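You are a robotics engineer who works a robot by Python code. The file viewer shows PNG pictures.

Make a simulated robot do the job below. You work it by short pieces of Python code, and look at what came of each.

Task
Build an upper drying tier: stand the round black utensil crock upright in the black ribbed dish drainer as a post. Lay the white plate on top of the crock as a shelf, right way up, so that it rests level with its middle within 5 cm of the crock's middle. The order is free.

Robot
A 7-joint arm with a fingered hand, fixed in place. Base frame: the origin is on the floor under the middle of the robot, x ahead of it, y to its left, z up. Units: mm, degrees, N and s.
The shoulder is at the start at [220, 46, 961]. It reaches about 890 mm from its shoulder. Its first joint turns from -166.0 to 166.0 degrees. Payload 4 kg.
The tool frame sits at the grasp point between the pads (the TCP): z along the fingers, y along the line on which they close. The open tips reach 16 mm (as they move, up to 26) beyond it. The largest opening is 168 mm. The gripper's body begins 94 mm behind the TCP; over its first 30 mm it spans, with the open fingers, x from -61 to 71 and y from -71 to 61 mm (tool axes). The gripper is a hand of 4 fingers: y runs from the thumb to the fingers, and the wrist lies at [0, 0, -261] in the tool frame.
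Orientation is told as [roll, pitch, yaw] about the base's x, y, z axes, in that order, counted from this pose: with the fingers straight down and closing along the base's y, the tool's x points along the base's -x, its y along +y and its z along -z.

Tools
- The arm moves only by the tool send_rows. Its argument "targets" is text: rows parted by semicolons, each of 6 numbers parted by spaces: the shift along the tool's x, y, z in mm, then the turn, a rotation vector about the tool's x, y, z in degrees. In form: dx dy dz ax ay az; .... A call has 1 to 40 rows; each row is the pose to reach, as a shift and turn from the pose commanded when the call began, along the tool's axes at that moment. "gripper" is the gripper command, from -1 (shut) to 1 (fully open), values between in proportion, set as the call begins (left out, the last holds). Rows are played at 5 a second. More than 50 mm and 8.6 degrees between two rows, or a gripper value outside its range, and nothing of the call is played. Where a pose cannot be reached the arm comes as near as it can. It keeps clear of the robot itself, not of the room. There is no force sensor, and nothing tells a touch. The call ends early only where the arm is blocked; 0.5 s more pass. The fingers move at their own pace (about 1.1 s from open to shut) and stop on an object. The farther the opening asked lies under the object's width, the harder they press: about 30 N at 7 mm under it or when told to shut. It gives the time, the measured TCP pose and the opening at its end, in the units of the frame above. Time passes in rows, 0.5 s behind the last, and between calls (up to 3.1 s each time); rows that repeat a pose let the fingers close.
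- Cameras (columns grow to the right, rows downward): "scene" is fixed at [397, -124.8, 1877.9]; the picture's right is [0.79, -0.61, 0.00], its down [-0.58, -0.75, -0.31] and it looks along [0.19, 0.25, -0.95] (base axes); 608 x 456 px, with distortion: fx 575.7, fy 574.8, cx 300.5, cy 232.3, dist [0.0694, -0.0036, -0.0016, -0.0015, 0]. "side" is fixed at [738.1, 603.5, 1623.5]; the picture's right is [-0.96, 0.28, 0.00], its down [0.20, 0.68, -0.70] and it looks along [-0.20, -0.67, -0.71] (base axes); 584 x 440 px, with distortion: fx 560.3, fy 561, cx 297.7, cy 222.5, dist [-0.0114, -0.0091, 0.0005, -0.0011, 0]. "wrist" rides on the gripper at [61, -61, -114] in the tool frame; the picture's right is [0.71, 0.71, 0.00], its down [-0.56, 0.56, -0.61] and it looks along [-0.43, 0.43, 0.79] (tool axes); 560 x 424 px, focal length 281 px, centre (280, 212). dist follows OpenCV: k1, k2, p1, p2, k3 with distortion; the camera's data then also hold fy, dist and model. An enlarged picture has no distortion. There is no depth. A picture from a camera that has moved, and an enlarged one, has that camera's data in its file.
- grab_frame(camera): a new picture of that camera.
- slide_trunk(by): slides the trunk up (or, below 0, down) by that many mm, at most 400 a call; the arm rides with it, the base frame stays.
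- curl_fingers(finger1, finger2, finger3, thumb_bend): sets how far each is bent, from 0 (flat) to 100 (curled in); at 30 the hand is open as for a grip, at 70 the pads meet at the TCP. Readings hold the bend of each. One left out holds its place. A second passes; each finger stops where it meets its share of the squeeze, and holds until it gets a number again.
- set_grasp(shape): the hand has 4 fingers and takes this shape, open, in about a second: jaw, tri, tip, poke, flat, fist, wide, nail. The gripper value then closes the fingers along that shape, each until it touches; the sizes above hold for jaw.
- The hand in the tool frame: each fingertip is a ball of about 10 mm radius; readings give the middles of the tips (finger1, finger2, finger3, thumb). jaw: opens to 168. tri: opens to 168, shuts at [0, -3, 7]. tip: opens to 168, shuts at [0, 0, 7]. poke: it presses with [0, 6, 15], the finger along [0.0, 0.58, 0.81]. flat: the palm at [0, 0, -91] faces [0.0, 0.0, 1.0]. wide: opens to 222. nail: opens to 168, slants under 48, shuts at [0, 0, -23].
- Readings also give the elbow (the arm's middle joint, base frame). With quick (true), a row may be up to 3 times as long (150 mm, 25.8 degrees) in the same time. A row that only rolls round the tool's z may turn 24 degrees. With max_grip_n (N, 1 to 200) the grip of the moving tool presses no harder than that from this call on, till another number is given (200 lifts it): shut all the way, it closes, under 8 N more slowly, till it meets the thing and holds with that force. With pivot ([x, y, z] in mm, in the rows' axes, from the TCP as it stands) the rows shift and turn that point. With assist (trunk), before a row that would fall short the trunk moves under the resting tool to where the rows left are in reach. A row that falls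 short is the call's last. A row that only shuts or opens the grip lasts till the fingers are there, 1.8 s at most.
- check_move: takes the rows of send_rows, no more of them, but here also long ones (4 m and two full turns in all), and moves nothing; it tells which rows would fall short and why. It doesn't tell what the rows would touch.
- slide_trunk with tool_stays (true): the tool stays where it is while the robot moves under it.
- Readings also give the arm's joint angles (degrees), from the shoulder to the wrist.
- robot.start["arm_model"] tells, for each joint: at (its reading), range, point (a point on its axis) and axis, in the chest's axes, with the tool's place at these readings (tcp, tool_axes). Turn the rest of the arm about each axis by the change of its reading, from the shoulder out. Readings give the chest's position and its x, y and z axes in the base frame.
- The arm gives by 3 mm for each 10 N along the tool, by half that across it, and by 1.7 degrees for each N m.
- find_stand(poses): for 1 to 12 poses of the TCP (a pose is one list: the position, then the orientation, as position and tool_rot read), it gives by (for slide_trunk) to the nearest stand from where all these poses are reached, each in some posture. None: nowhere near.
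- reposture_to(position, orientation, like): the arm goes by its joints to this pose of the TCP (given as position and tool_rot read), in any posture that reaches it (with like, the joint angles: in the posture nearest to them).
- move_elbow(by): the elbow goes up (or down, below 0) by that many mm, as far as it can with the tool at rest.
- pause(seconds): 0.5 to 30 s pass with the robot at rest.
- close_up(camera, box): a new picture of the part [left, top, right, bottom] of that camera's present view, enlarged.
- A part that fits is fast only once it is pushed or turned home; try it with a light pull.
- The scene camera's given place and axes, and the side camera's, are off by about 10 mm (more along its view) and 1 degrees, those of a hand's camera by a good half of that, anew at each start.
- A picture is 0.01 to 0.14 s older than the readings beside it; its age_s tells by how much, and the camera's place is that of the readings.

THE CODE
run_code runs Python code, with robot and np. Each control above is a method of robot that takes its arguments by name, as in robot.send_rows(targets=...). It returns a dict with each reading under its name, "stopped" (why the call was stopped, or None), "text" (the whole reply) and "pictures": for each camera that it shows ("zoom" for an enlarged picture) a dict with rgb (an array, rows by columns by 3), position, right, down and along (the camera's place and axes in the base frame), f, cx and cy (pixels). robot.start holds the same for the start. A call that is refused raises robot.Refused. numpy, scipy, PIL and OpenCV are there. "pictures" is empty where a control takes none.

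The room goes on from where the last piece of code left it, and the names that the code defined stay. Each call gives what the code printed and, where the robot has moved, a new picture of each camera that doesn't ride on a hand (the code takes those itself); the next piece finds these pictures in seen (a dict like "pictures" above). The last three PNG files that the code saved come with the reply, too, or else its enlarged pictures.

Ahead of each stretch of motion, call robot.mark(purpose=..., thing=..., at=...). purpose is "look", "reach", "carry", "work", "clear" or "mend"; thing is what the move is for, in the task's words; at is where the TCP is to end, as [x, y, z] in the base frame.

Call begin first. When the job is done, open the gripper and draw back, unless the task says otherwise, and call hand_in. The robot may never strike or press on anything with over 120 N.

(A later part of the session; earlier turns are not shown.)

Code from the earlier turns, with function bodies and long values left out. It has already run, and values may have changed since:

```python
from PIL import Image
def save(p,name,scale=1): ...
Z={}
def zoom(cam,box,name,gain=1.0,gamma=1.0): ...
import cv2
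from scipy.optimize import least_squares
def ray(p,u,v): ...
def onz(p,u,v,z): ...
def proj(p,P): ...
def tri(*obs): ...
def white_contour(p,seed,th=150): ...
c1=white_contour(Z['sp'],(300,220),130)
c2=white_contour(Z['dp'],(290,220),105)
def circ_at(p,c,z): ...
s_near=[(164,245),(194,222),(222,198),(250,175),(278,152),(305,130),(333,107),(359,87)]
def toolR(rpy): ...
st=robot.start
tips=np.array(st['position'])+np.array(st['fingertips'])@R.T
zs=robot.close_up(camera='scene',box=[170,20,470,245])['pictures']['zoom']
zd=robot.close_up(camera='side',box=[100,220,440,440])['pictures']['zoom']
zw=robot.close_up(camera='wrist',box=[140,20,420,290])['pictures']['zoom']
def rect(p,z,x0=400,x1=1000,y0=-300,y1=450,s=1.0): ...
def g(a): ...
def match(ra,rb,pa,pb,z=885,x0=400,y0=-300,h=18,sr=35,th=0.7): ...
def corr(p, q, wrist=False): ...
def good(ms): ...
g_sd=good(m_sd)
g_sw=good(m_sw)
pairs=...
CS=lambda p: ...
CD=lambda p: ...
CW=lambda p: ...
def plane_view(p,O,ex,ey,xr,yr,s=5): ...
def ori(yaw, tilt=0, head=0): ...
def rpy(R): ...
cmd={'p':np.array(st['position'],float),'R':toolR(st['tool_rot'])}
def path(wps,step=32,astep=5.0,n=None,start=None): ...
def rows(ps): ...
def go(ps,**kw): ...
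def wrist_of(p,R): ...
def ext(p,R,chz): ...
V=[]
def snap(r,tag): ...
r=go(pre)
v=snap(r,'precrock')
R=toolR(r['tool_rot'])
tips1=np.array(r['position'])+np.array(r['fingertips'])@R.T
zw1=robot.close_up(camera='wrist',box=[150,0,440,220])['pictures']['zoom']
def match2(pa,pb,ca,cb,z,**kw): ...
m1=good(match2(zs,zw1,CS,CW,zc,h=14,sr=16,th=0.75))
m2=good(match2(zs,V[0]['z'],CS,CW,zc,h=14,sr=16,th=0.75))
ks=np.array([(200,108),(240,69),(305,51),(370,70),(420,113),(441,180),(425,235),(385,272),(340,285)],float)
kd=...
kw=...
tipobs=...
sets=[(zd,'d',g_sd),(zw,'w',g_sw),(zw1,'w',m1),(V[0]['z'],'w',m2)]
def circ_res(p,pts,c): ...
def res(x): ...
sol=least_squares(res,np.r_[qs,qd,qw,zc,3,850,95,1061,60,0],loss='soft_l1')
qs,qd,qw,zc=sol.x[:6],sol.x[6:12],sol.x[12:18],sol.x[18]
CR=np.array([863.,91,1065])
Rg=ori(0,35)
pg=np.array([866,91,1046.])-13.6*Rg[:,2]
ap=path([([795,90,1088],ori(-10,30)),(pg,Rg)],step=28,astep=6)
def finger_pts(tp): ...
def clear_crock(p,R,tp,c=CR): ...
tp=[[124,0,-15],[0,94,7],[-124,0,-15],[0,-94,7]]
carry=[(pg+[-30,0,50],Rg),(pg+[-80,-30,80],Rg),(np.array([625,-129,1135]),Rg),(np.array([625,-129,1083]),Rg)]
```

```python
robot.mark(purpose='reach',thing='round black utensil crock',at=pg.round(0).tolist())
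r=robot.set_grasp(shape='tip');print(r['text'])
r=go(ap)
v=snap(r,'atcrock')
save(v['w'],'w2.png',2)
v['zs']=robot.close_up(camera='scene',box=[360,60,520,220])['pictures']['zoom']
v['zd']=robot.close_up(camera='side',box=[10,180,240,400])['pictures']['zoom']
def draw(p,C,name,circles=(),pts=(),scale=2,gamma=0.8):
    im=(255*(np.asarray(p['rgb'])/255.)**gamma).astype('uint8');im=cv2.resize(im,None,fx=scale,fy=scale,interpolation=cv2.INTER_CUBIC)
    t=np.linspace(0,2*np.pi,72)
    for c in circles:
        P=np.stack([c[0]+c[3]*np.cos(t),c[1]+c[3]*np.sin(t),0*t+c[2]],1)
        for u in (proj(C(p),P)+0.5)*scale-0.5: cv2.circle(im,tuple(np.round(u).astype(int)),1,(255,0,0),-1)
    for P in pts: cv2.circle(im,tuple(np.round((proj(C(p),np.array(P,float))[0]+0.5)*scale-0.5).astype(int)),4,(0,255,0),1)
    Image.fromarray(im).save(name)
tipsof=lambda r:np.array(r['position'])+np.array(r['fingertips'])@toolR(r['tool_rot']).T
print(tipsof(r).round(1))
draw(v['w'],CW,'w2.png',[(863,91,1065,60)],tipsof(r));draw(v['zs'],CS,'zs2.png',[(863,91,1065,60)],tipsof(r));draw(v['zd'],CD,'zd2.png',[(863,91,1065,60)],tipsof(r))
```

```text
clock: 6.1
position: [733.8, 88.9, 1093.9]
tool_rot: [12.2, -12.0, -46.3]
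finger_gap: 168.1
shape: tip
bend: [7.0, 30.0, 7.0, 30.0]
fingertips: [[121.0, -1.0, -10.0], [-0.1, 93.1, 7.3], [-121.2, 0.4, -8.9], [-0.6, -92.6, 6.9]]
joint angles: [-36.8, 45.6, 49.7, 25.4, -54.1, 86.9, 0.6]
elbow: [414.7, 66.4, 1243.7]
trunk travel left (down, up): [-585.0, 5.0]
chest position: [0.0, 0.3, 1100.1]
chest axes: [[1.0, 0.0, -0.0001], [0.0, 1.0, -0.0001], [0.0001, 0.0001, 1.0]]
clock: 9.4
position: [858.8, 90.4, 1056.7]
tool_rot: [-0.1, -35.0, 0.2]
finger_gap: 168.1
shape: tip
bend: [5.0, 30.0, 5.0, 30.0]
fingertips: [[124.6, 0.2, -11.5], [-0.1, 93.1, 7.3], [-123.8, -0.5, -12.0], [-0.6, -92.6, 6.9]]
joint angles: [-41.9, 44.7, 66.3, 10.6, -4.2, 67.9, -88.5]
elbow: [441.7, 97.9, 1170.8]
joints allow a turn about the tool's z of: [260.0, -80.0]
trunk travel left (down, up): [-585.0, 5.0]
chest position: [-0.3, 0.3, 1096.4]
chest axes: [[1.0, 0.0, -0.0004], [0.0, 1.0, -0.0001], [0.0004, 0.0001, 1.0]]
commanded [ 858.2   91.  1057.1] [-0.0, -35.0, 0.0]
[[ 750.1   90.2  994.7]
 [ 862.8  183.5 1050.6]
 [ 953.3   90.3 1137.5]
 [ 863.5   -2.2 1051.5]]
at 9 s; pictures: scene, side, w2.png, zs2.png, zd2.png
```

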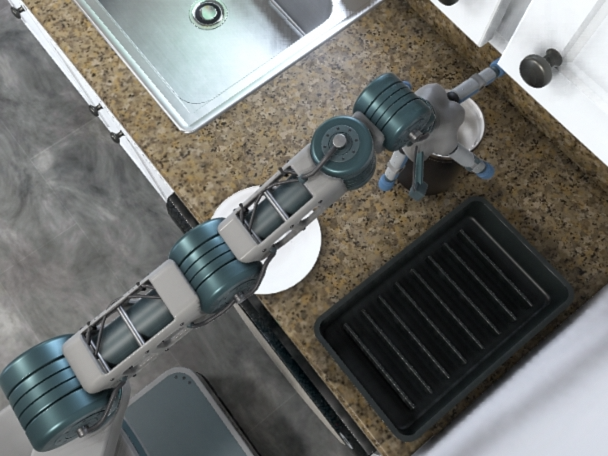

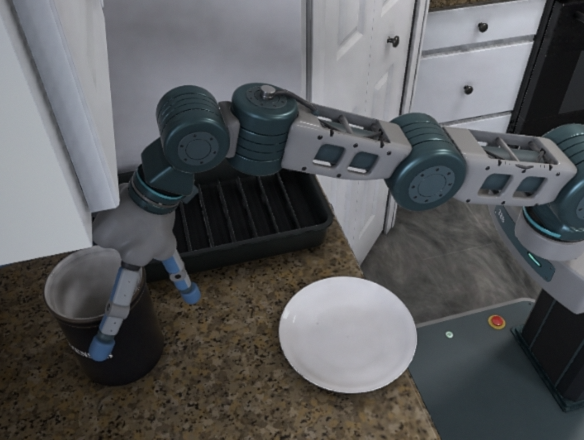

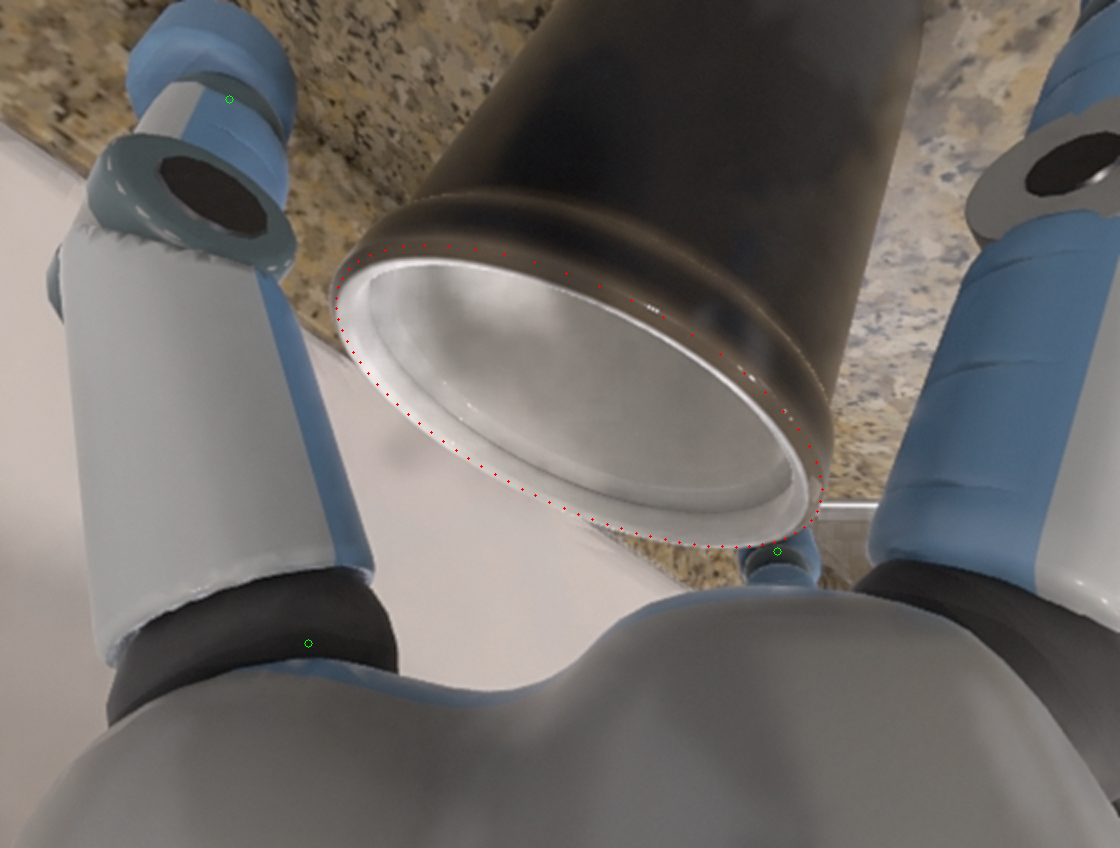

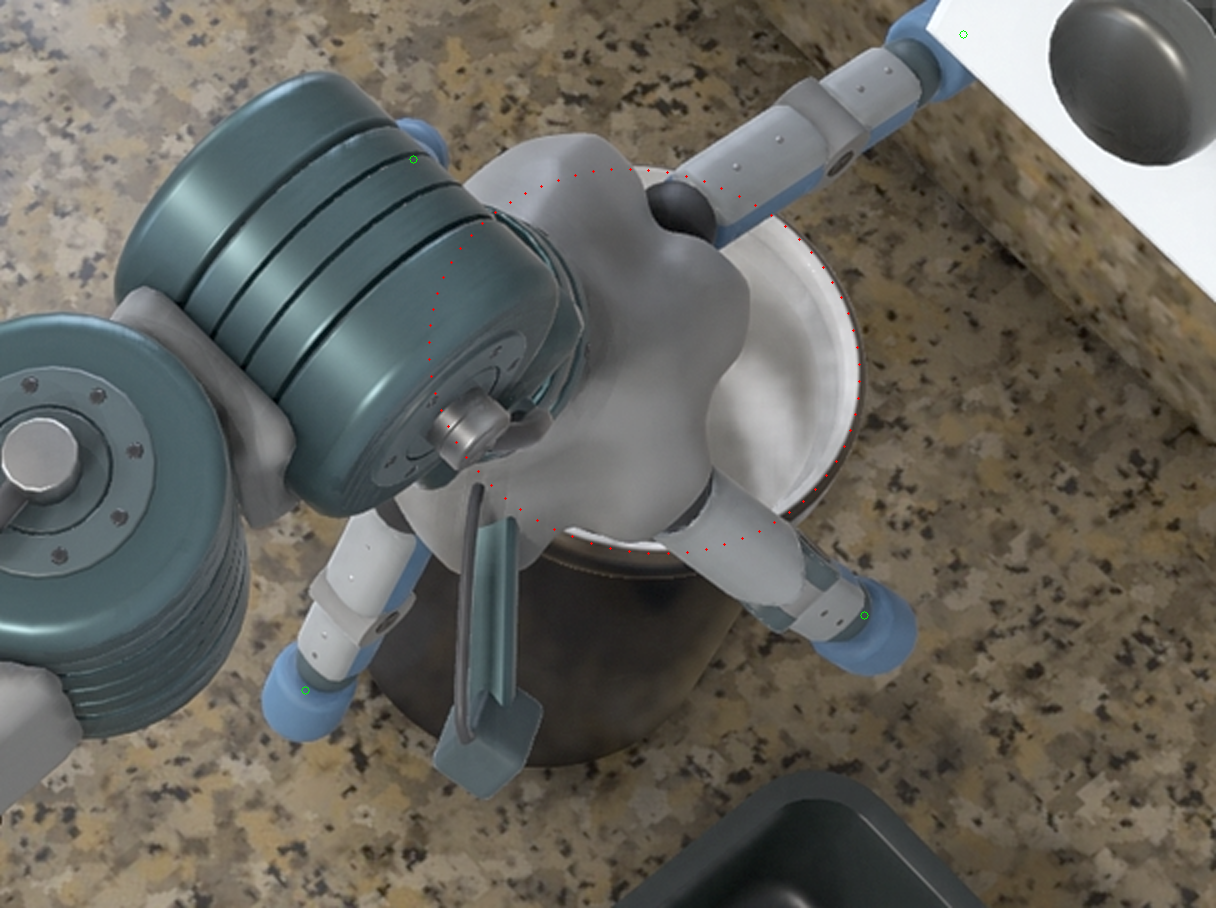

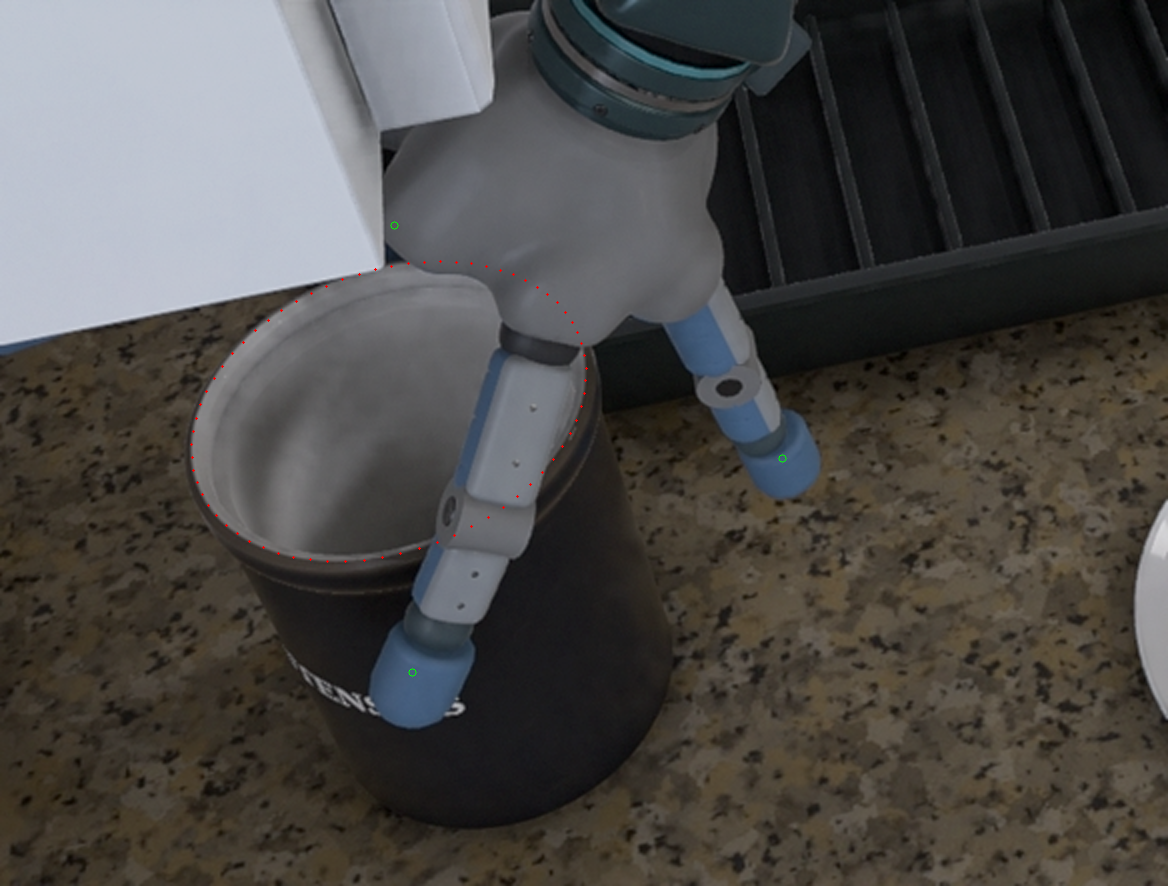

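```python
zw2=robot.close_up(camera='wrist',box=[150,60,440,300])['pictures']['zoom']
r=go([(cmd['p'],cmd['R'])],gripper=-1)
print(tipsof(r).round(1))
v=snap(r,'gripped')
v['zs']=robot.close_up(camera='scene',box=[360,60,520,220])['pictures']['zoom']
v['zd']=robot.close_up(camera='side',box=[10,180,240,400])['pictures']['zoom']
draw(v['w'],CW,'w2.png',[(863,91,1065,60)],tipsof(r));draw(v['zs'],CS,'zs2.png',[(863,91,1065,60)],tipsof(r));draw(v['zd'],CD,'zd2.png',[(863,91,1065,60)],tipsof(r))
```

```text
clock: 13.1
position: [859.8, 90.0, 1054.7]
tool_rot: [-0.2, -35.0, 0.1]
finger_gap: 111.0
shape: tip
bend: [24.0, 42.0, 24.0, 45.0]
fingertips: [[101.2, 0.8, 3.5], [0.2, 66.9, 6.4], [-100.9, -0.3, 3.0], [0.2, -63.2, 5.8]]
joint angles: [-41.8, 44.5, 66.3, 10.6, -3.6, 67.9, -88.9]
elbow: [437.8, 96.5, 1166.6]
joints allow a turn about the tool's z of: [260.0, -80.0]
trunk travel left (down, up): [-581.0, 9.0]
chest position: [-0.2, 0.3, 1096.3]
chest axes: [[1.0, 0.0, -0.0004], [0.0, 1.0, -0.0001], [0.0004, 0.0001, 1.0]]
commanded [ 858.2   91.  1057.1] [-0.0, -35.0, 0.0]
[[ 778.9   90.6  993.8]
 [ 863.3  156.9 1049.2]
 [ 944.2   89.8 1110.1]
 [ 862.9   26.8 1050. ]]
at 13 s; pictures: scene, side, w2.png, zs2.png, zd2.png
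```

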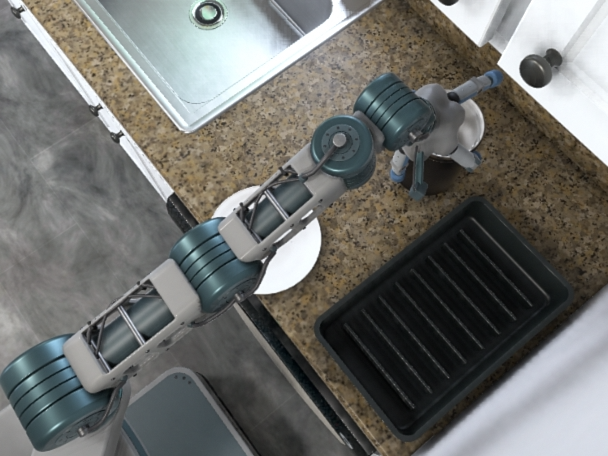

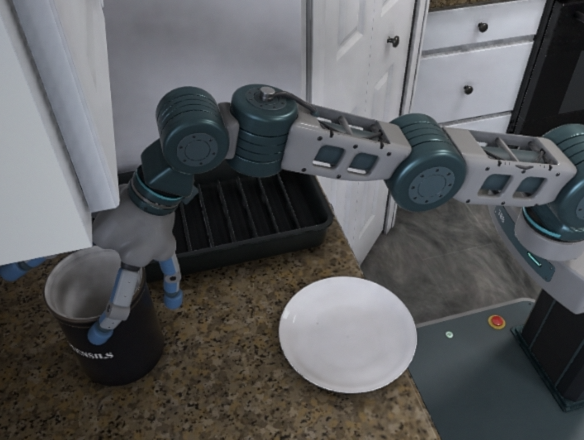

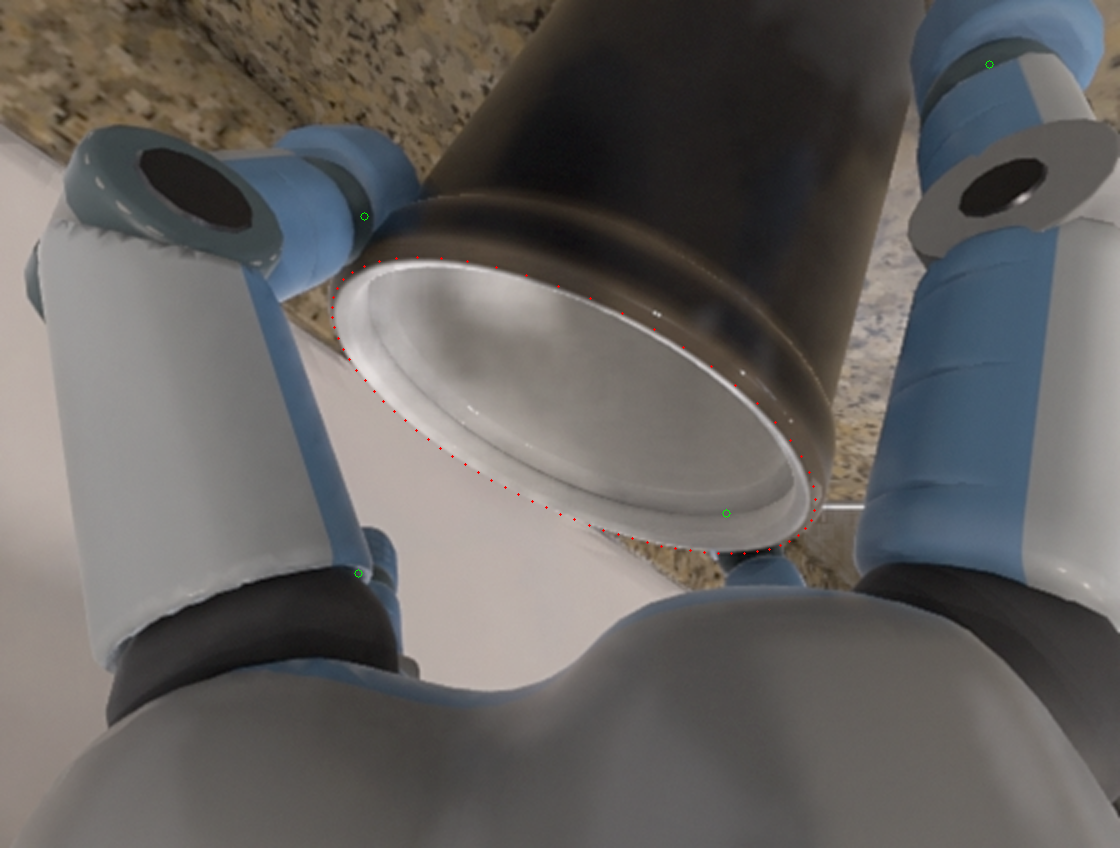

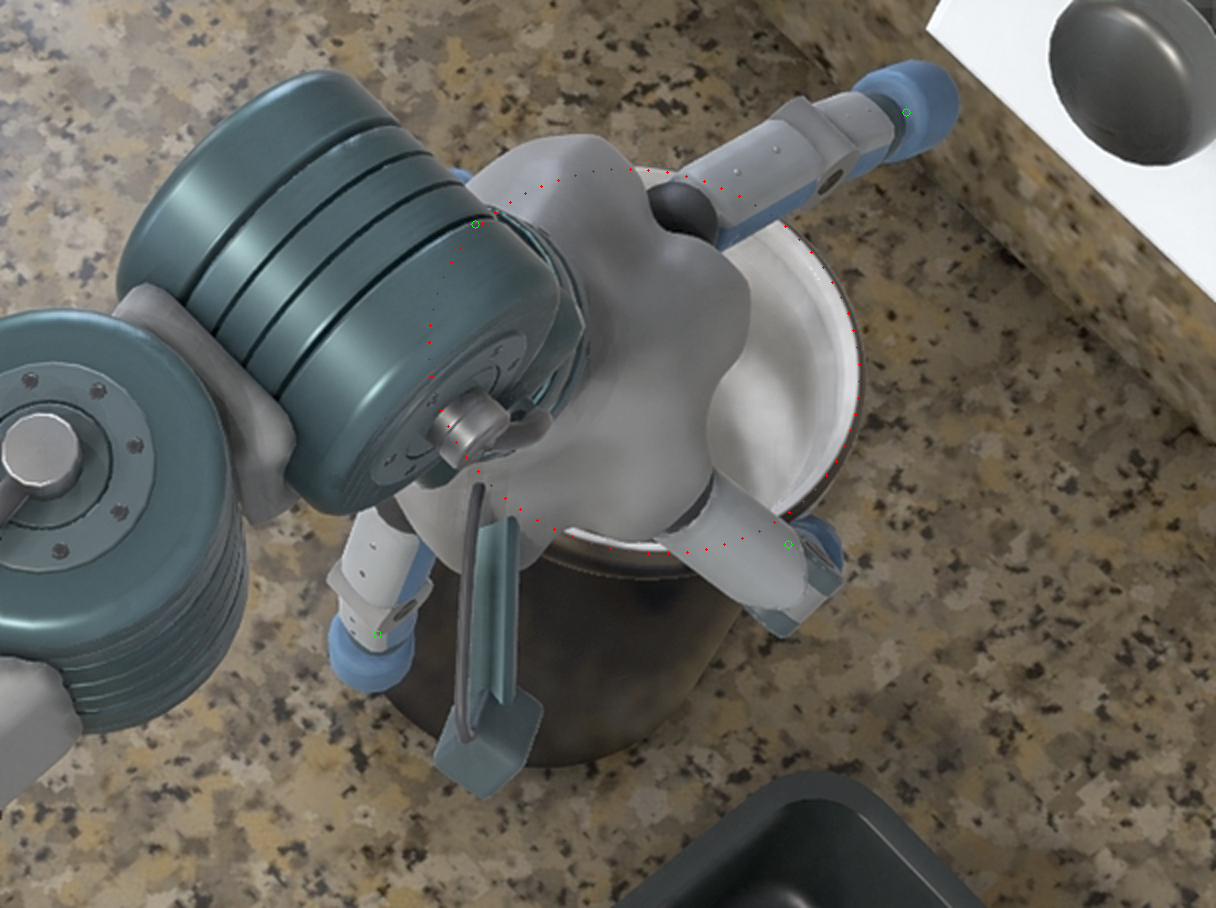

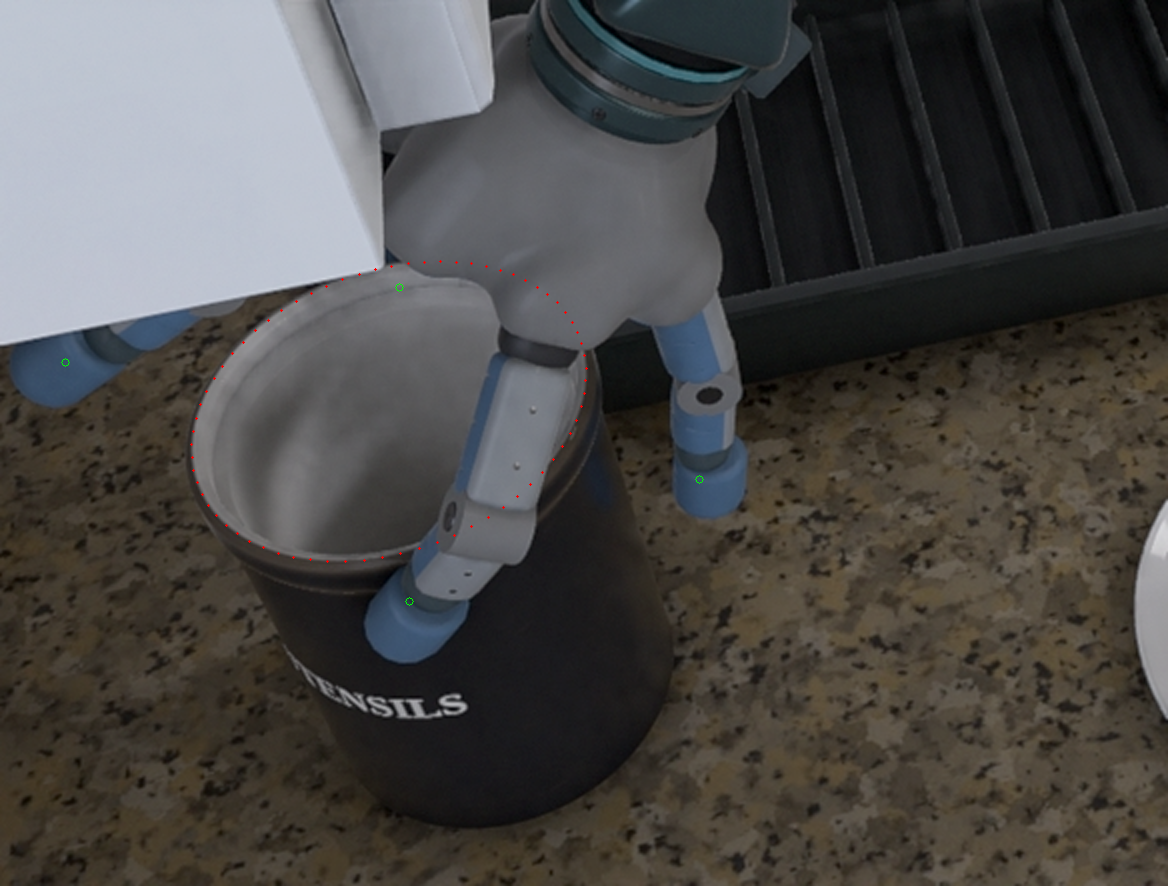

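```python
robot.mark(purpose='carry',thing='round black utensil crock',at=[626,-130,1084])
lift=path([(pg+[-4,0,16],Rg),(pg+[-28,0,42],Rg)],step=16)
ck=robot.check_move(targets=rows(lift));print(ck['text'])
if 'every row' in ck['text']:
    r=go(lift)
    v=snap(r,'lift')
    v['zs']=robot.close_up(camera='scene',box=[345,70,505,230])['pictures']['zoom']
    v['zd']=robot.close_up(camera='side',box=[10,170,240,390])['pictures']['zoom']
    d=np.array(r['position'])-np.array(V[-2]['r']['position'])
    cs=[(863+d[0],91+d[1],1065+d[2],60),(863+d[0],91+d[1],905+d[2],59)]
    draw(v['w'],CW,'w2.png',cs,tipsof(r));draw(v['zs'],CS,'zs2.png',cs,tipsof(r));draw(v['zd'],CD,'zd2.png',cs,tipsof(r))
```

```text
every row is in reach
fingertips at the last pose, as now bent (base frame): [[748.0, 91.0, 1038.0], [833.0, 158.0, 1093.0], [914.0, 91.0, 1153.0], [833.0, 28.0, 1094.0]]
clock: 14.9
position: [830.2, 91.6, 1098.6]
tool_rot: [-0.1, -35.0, 0.1]
finger_gap: 111.0
shape: tip
bend: [27.0, 42.0, 27.0, 45.0]
fingertips: [[98.4, 0.3, 5.3], [0.2, 66.9, 6.4], [-98.1, 0.7, 4.3], [0.2, -63.2, 5.8]]
joint angles: [-47.2, 51.7, 55.4, 21.8, -6.6, 67.6, -87.6]
elbow: [406.3, 101.5, 1211.8]
joints allow a turn about the tool's z of: [260.0, -90.0]
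trunk travel left (down, up): [-581.0, 9.0]
chest position: [0.6, 0.3, 1095.4]
chest axes: [[1.0, 0.0, -0.0009], [0.0, 1.0, -0.0003], [0.0009, 0.0003, 1.0]]
commanded [ 830.2   91.  1099.1] [0.0, -35.0, 0.0]
at 15 s; pictures: scene, side, w2.png, zs2.png, zd2.png
```

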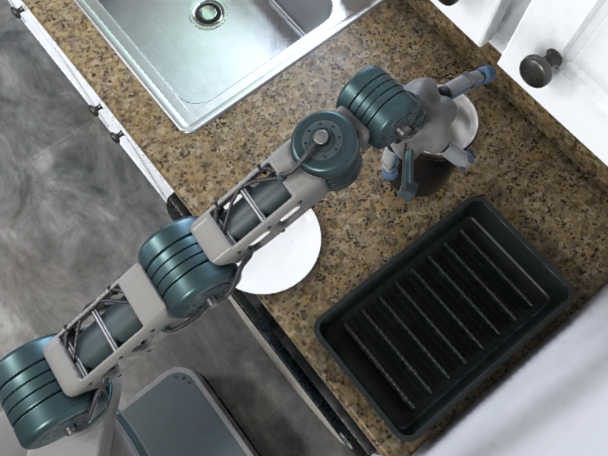

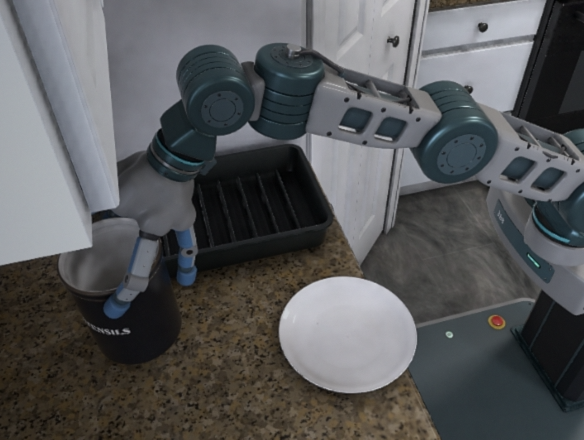

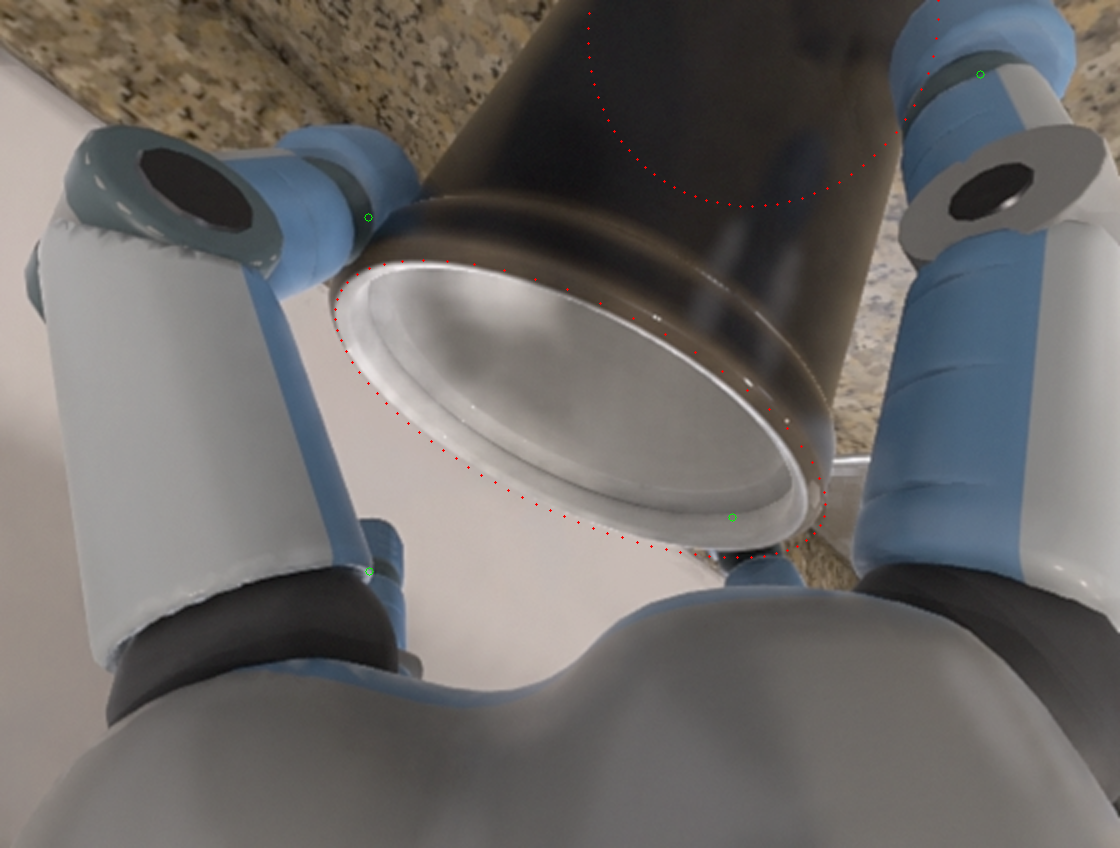

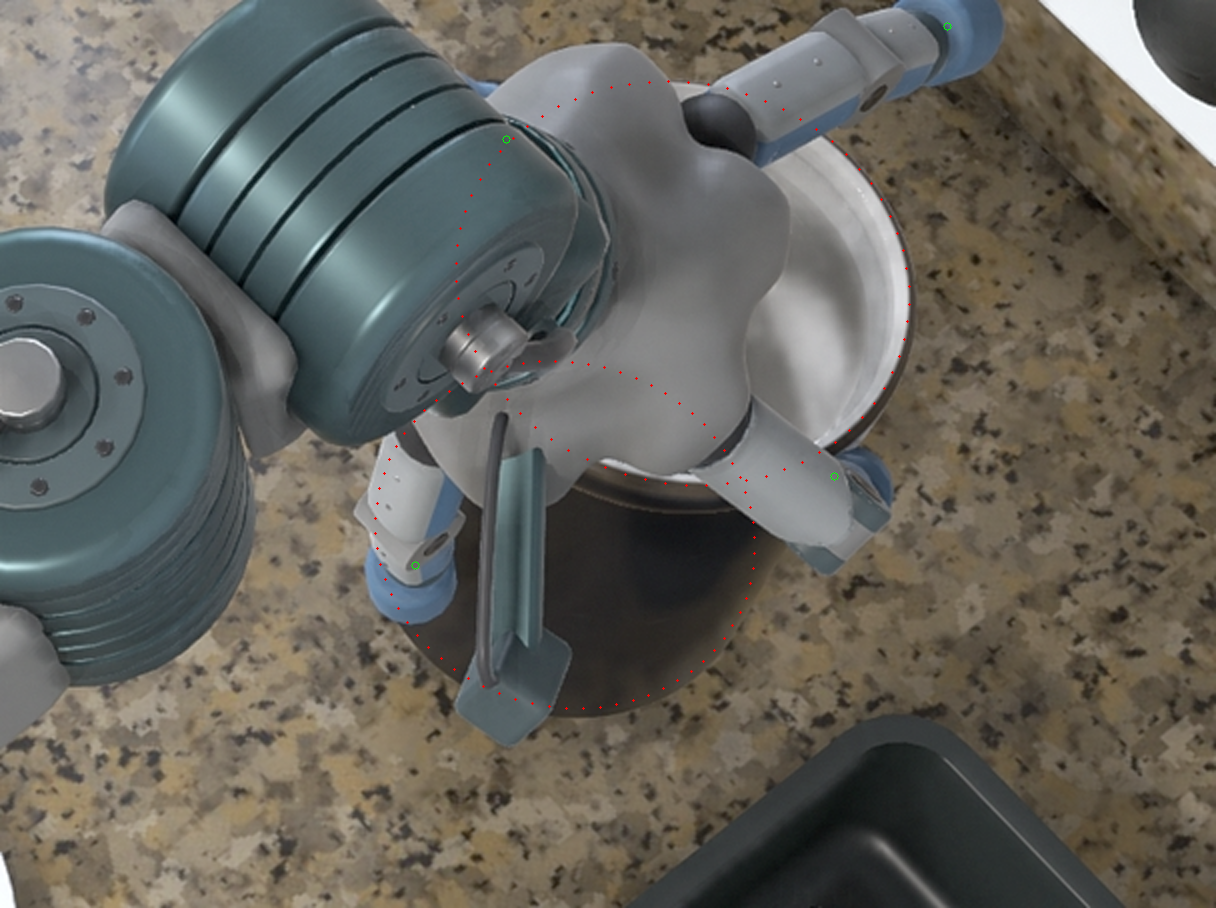

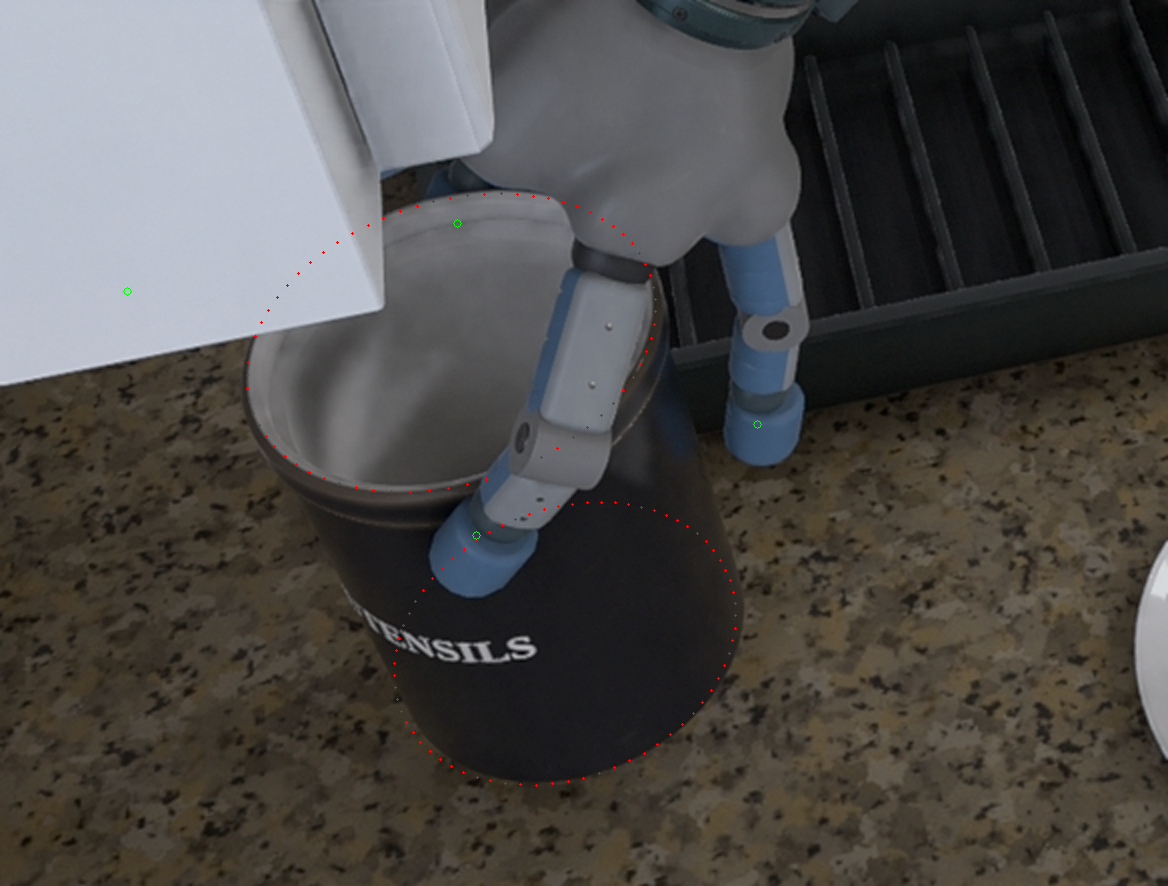

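```python
cp_=path([([775,62,1138],Rg),([690,-50,1143],Rg),([626,-131,1130],Rg)],step=30)
ck=robot.check_move(targets=rows(cp_+[(np.array([626,-131,1082.]),Rg)]));print(ck['text'])
print(np.array([p for p,_ in cp_]).round(0))
if 'every row' in ck['text']:
    r=go(cp_)
    v=snap(r,'overdrainer')
    v['zs']=robot.close_up(camera='scene',box=[310,220,530,420])['pictures']['zoom']
    v['zd']=robot.close_up(camera='side',box=[130,50,350,270])['pictures']['zoom']
    d=np.array(r['position'])-np.array([859.5,90.2,1056])
    cs=[(863+d[0],91+d[1],1065+d[2],60),(863+d[0],91+d[1],905+d[2],59)]
    rb=[(x,y,928.5) for x in (554.5,591.5,629.2,666.5,704) for y in (-46,-214)]
    draw(v['w'],CW,'w2.png',cs,rb);draw(v['zs'],CS,'zs2.png',cs,rb,gamma=0.6);draw(v['zd'],CD,'zd2.png',cs,rb,gamma=0.6)
```

```text
every row is in reach
fingertips at the last pose, as now bent (base frame): [[548.0, -131.0, 1021.0], [629.0, -64.0, 1076.0], [708.0, -131.0, 1134.0], [628.0, -194.0, 1077.0]]
[[ 821.   88. 1107.]
 [ 809.   83. 1118.]
 [ 795.   75. 1129.]
 [ 779.   65. 1137.]
 [ 763.   51. 1139.]
 [ 747.   32. 1141.]
 [ 730.   10. 1142.]
 [ 714.  -15. 1143.]
 [ 698.  -39. 1143.]
 [ 683.  -60. 1143.]
 [ 668.  -79. 1141.]
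 [ 654.  -96. 1138.]
 [ 642. -111. 1135.]
 [ 633. -123. 1132.]
 [ 626. -131. 1130.]]
clock: 19.0
position: [624.9, -132.3, 1129.4]
tool_rot: [0.2, -34.9, -0.2]
finger_gap: 110.7
shape: tip
bend: [27.0, 42.0, 27.0, 45.0]
fingertips: [[98.4, 0.3, 5.3], [0.2, 66.9, 6.4], [-98.1, 0.7, 4.3], [0.2, -63.2, 5.8]]
joint angles: [-56.9, 104.9, 30.9, 55.2, -52.7, 57.5, -84.3]
elbow: [263.0, 18.5, 1291.5]
joints allow a turn about the tool's z of: [270.0, -120.0]
trunk travel left (down, up): [-581.0, 9.0]
chest position: [0.9, 0.5, 1082.7]
chest axes: [[1.0, 0.0, -0.0007], [0.0, 1.0, 0.0001], [0.0007, -0.0001, 1.0]]
commanded [ 626. -131. 1130.] [0.0, -35.0, 0.0]
at 19 s; pictures: scene, side, w2.png, zs2.png, zd2.png
```

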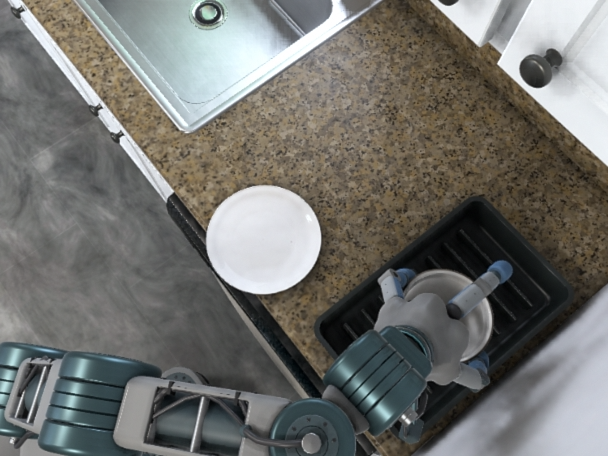

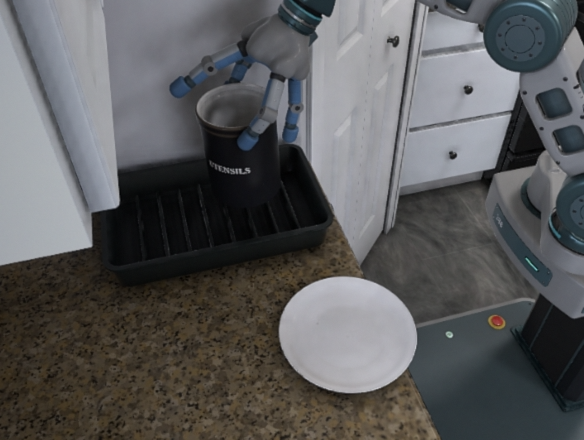

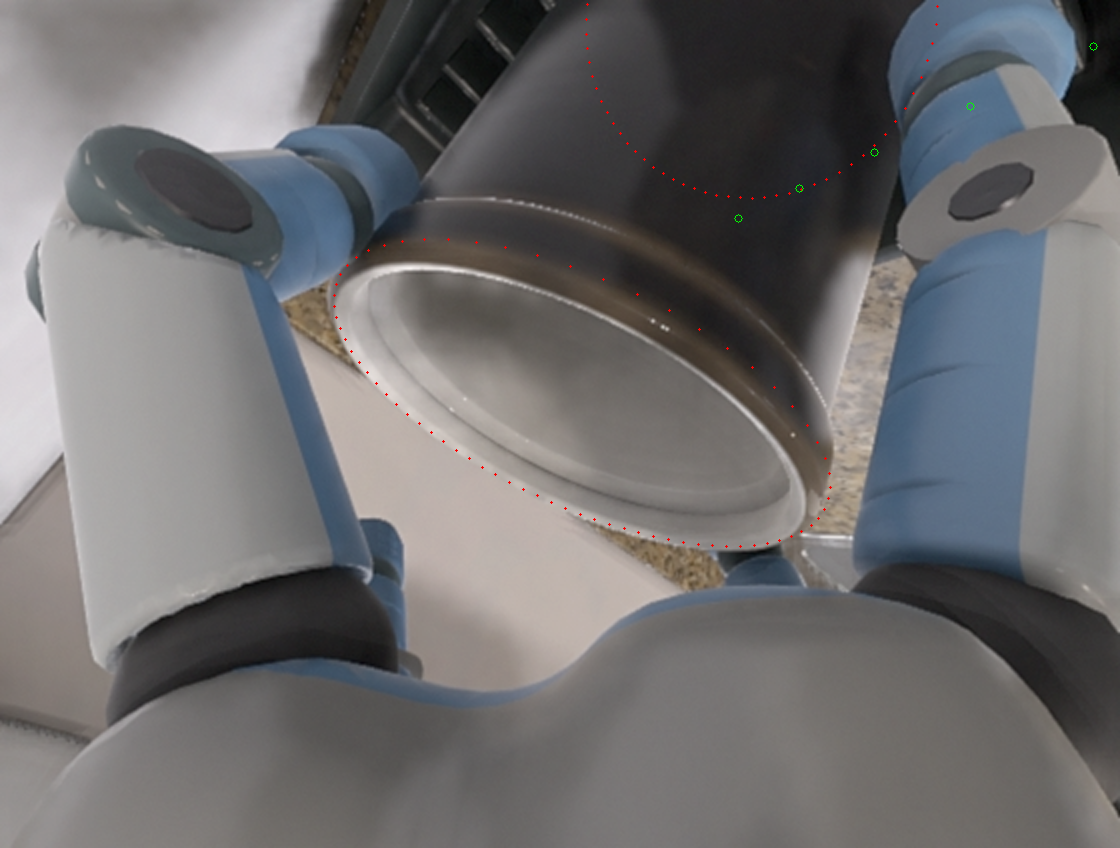

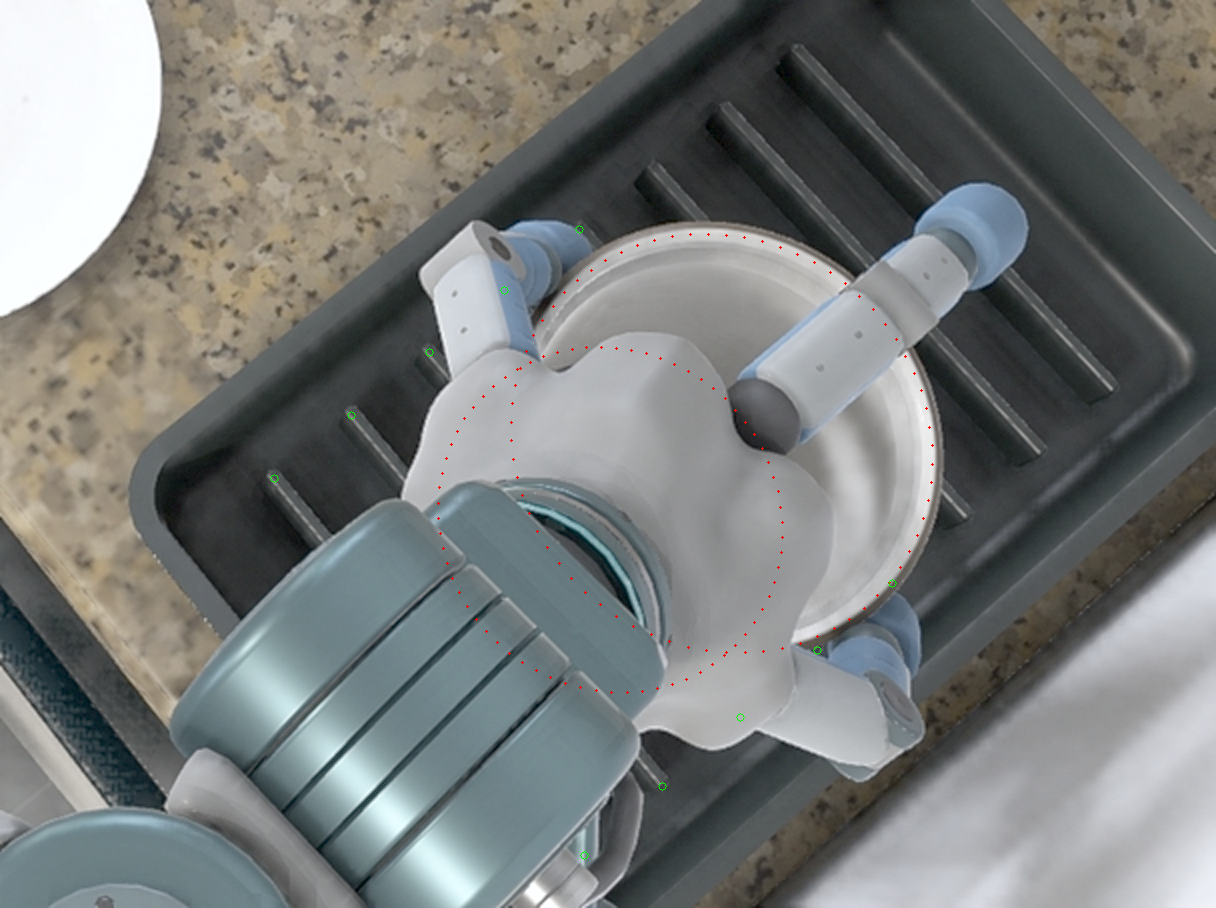

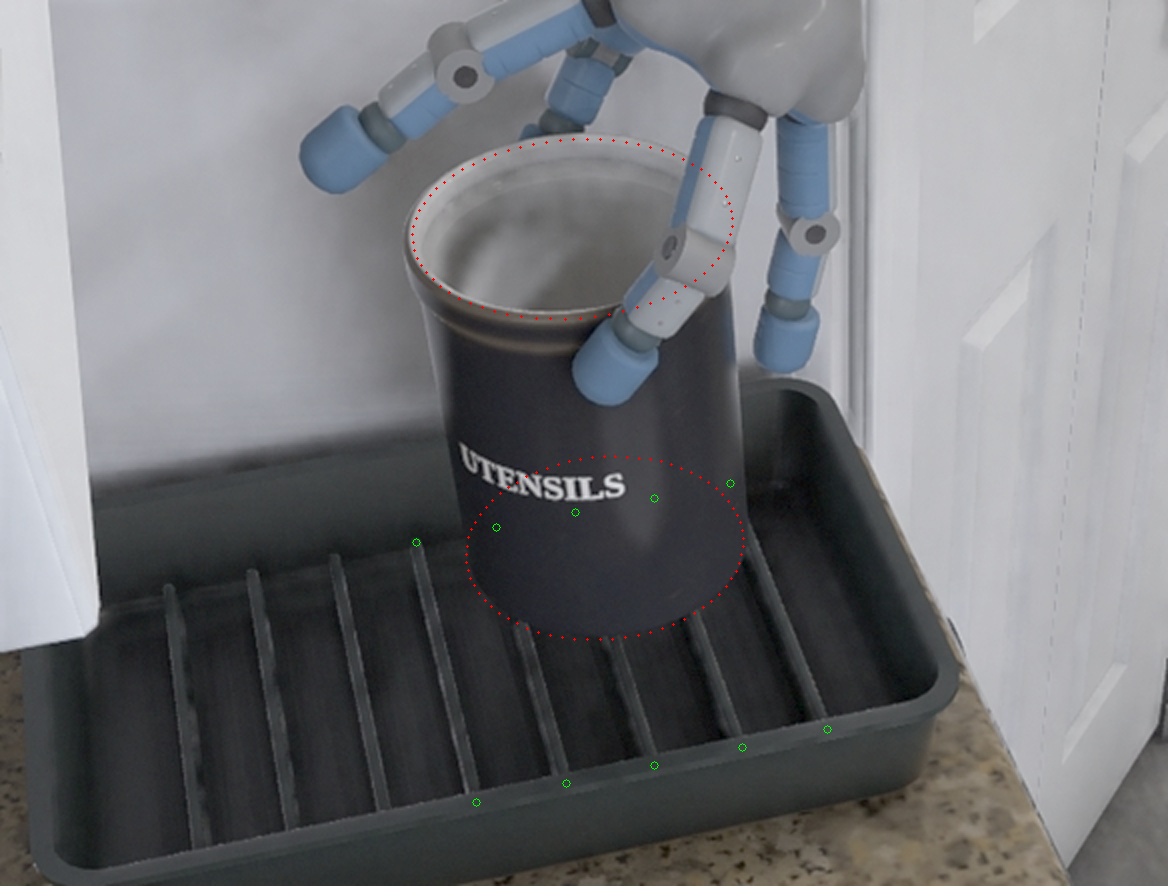

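```python
ps=[(np.array([626,-130.5,z]),Rg) for z in (1123,1111,1099,1090,1085,1082,1080.5)]
r=go(ps)
v=snap(r,'down')
v['zs']=robot.close_up(camera='scene',box=[310,220,530,420])['pictures']['zoom']
v['zd']=robot.close_up(camera='side',box=[150,90,330,270])['pictures']['zoom']
cs=[(629,-130,1091.5,60),(629,-130,931.5,59)]
draw(v['w'],CW,'w2.png',cs,rb);draw(v['zs'],CS,'zs2.png',cs,rb,gamma=0.6);draw(v['zd'],CD,'zd2.png',[],[],gamma=0.5)
# crock's shift in the hand since the last picture
def flow(a,b,pts,h=16):
    A=cv2.cvtColor(np.asarray(a['rgb']),cv2.COLOR_RGB2GRAY);B=cv2.cvtColor(np.asarray(b['rgb']),cv2.COLOR_RGB2GRAY)
    for u in pts:
        def edge(I):
            col=I[u[1]-h:u[1]+h,u[0]-1:u[0]+2].mean(1);gr=np.abs(np.diff(col));i=gr.argmax();s=slice(max(i-1,0),i+2)
            return u[1]-h+(gr[s]*np.arange(len(gr))[s]).sum()/gr[s].sum()
        print(u,round(edge(A),1),round(edge(B),1))
flow(V[-2]['w'],V[-1]['w'],[(210,132),(280,145),(340,172),(350,273)])
```

```text
clock: 20.8
position: [624.1, -131.2, 1084.4]
tool_rot: [-0.3, -35.2, 0.0]
finger_gap: 110.1
shape: tip
bend: [27.0, 43.0, 27.0, 45.0]
fingertips: [[98.4, 0.3, 5.3], [0.2, 66.9, 6.4], [-98.1, 0.7, 4.3], [0.2, -63.2, 5.8]]
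joint angles: [-68.1, 113.4, 35.2, 58.3, -41.8, 52.3, -94.2]
elbow: [248.0, 25.9, 1278.0]
joints allow a turn about the tool's z of: [270.0, -120.0]
trunk travel left (down, up): [-568.0, 22.0]
chest position: [0.6, 0.4, 1083.0]
chest axes: [[1.0, 0.0, 0.0003], [0.0, 1.0, -0.0001], [-0.0003, 0.0001, 1.0]]
commanded [ 626.  -130.5 1080.5] [0.0, -35.0, 0.0]
(210, 132) 134.2 134.3
(280, 145) 147.2 145.8
(340, 172) 177.9 176.0
(350, 273) 274.3 275.3
at 21 s; pictures: scene, side, w2.png, zs2.png, zd2.png
```

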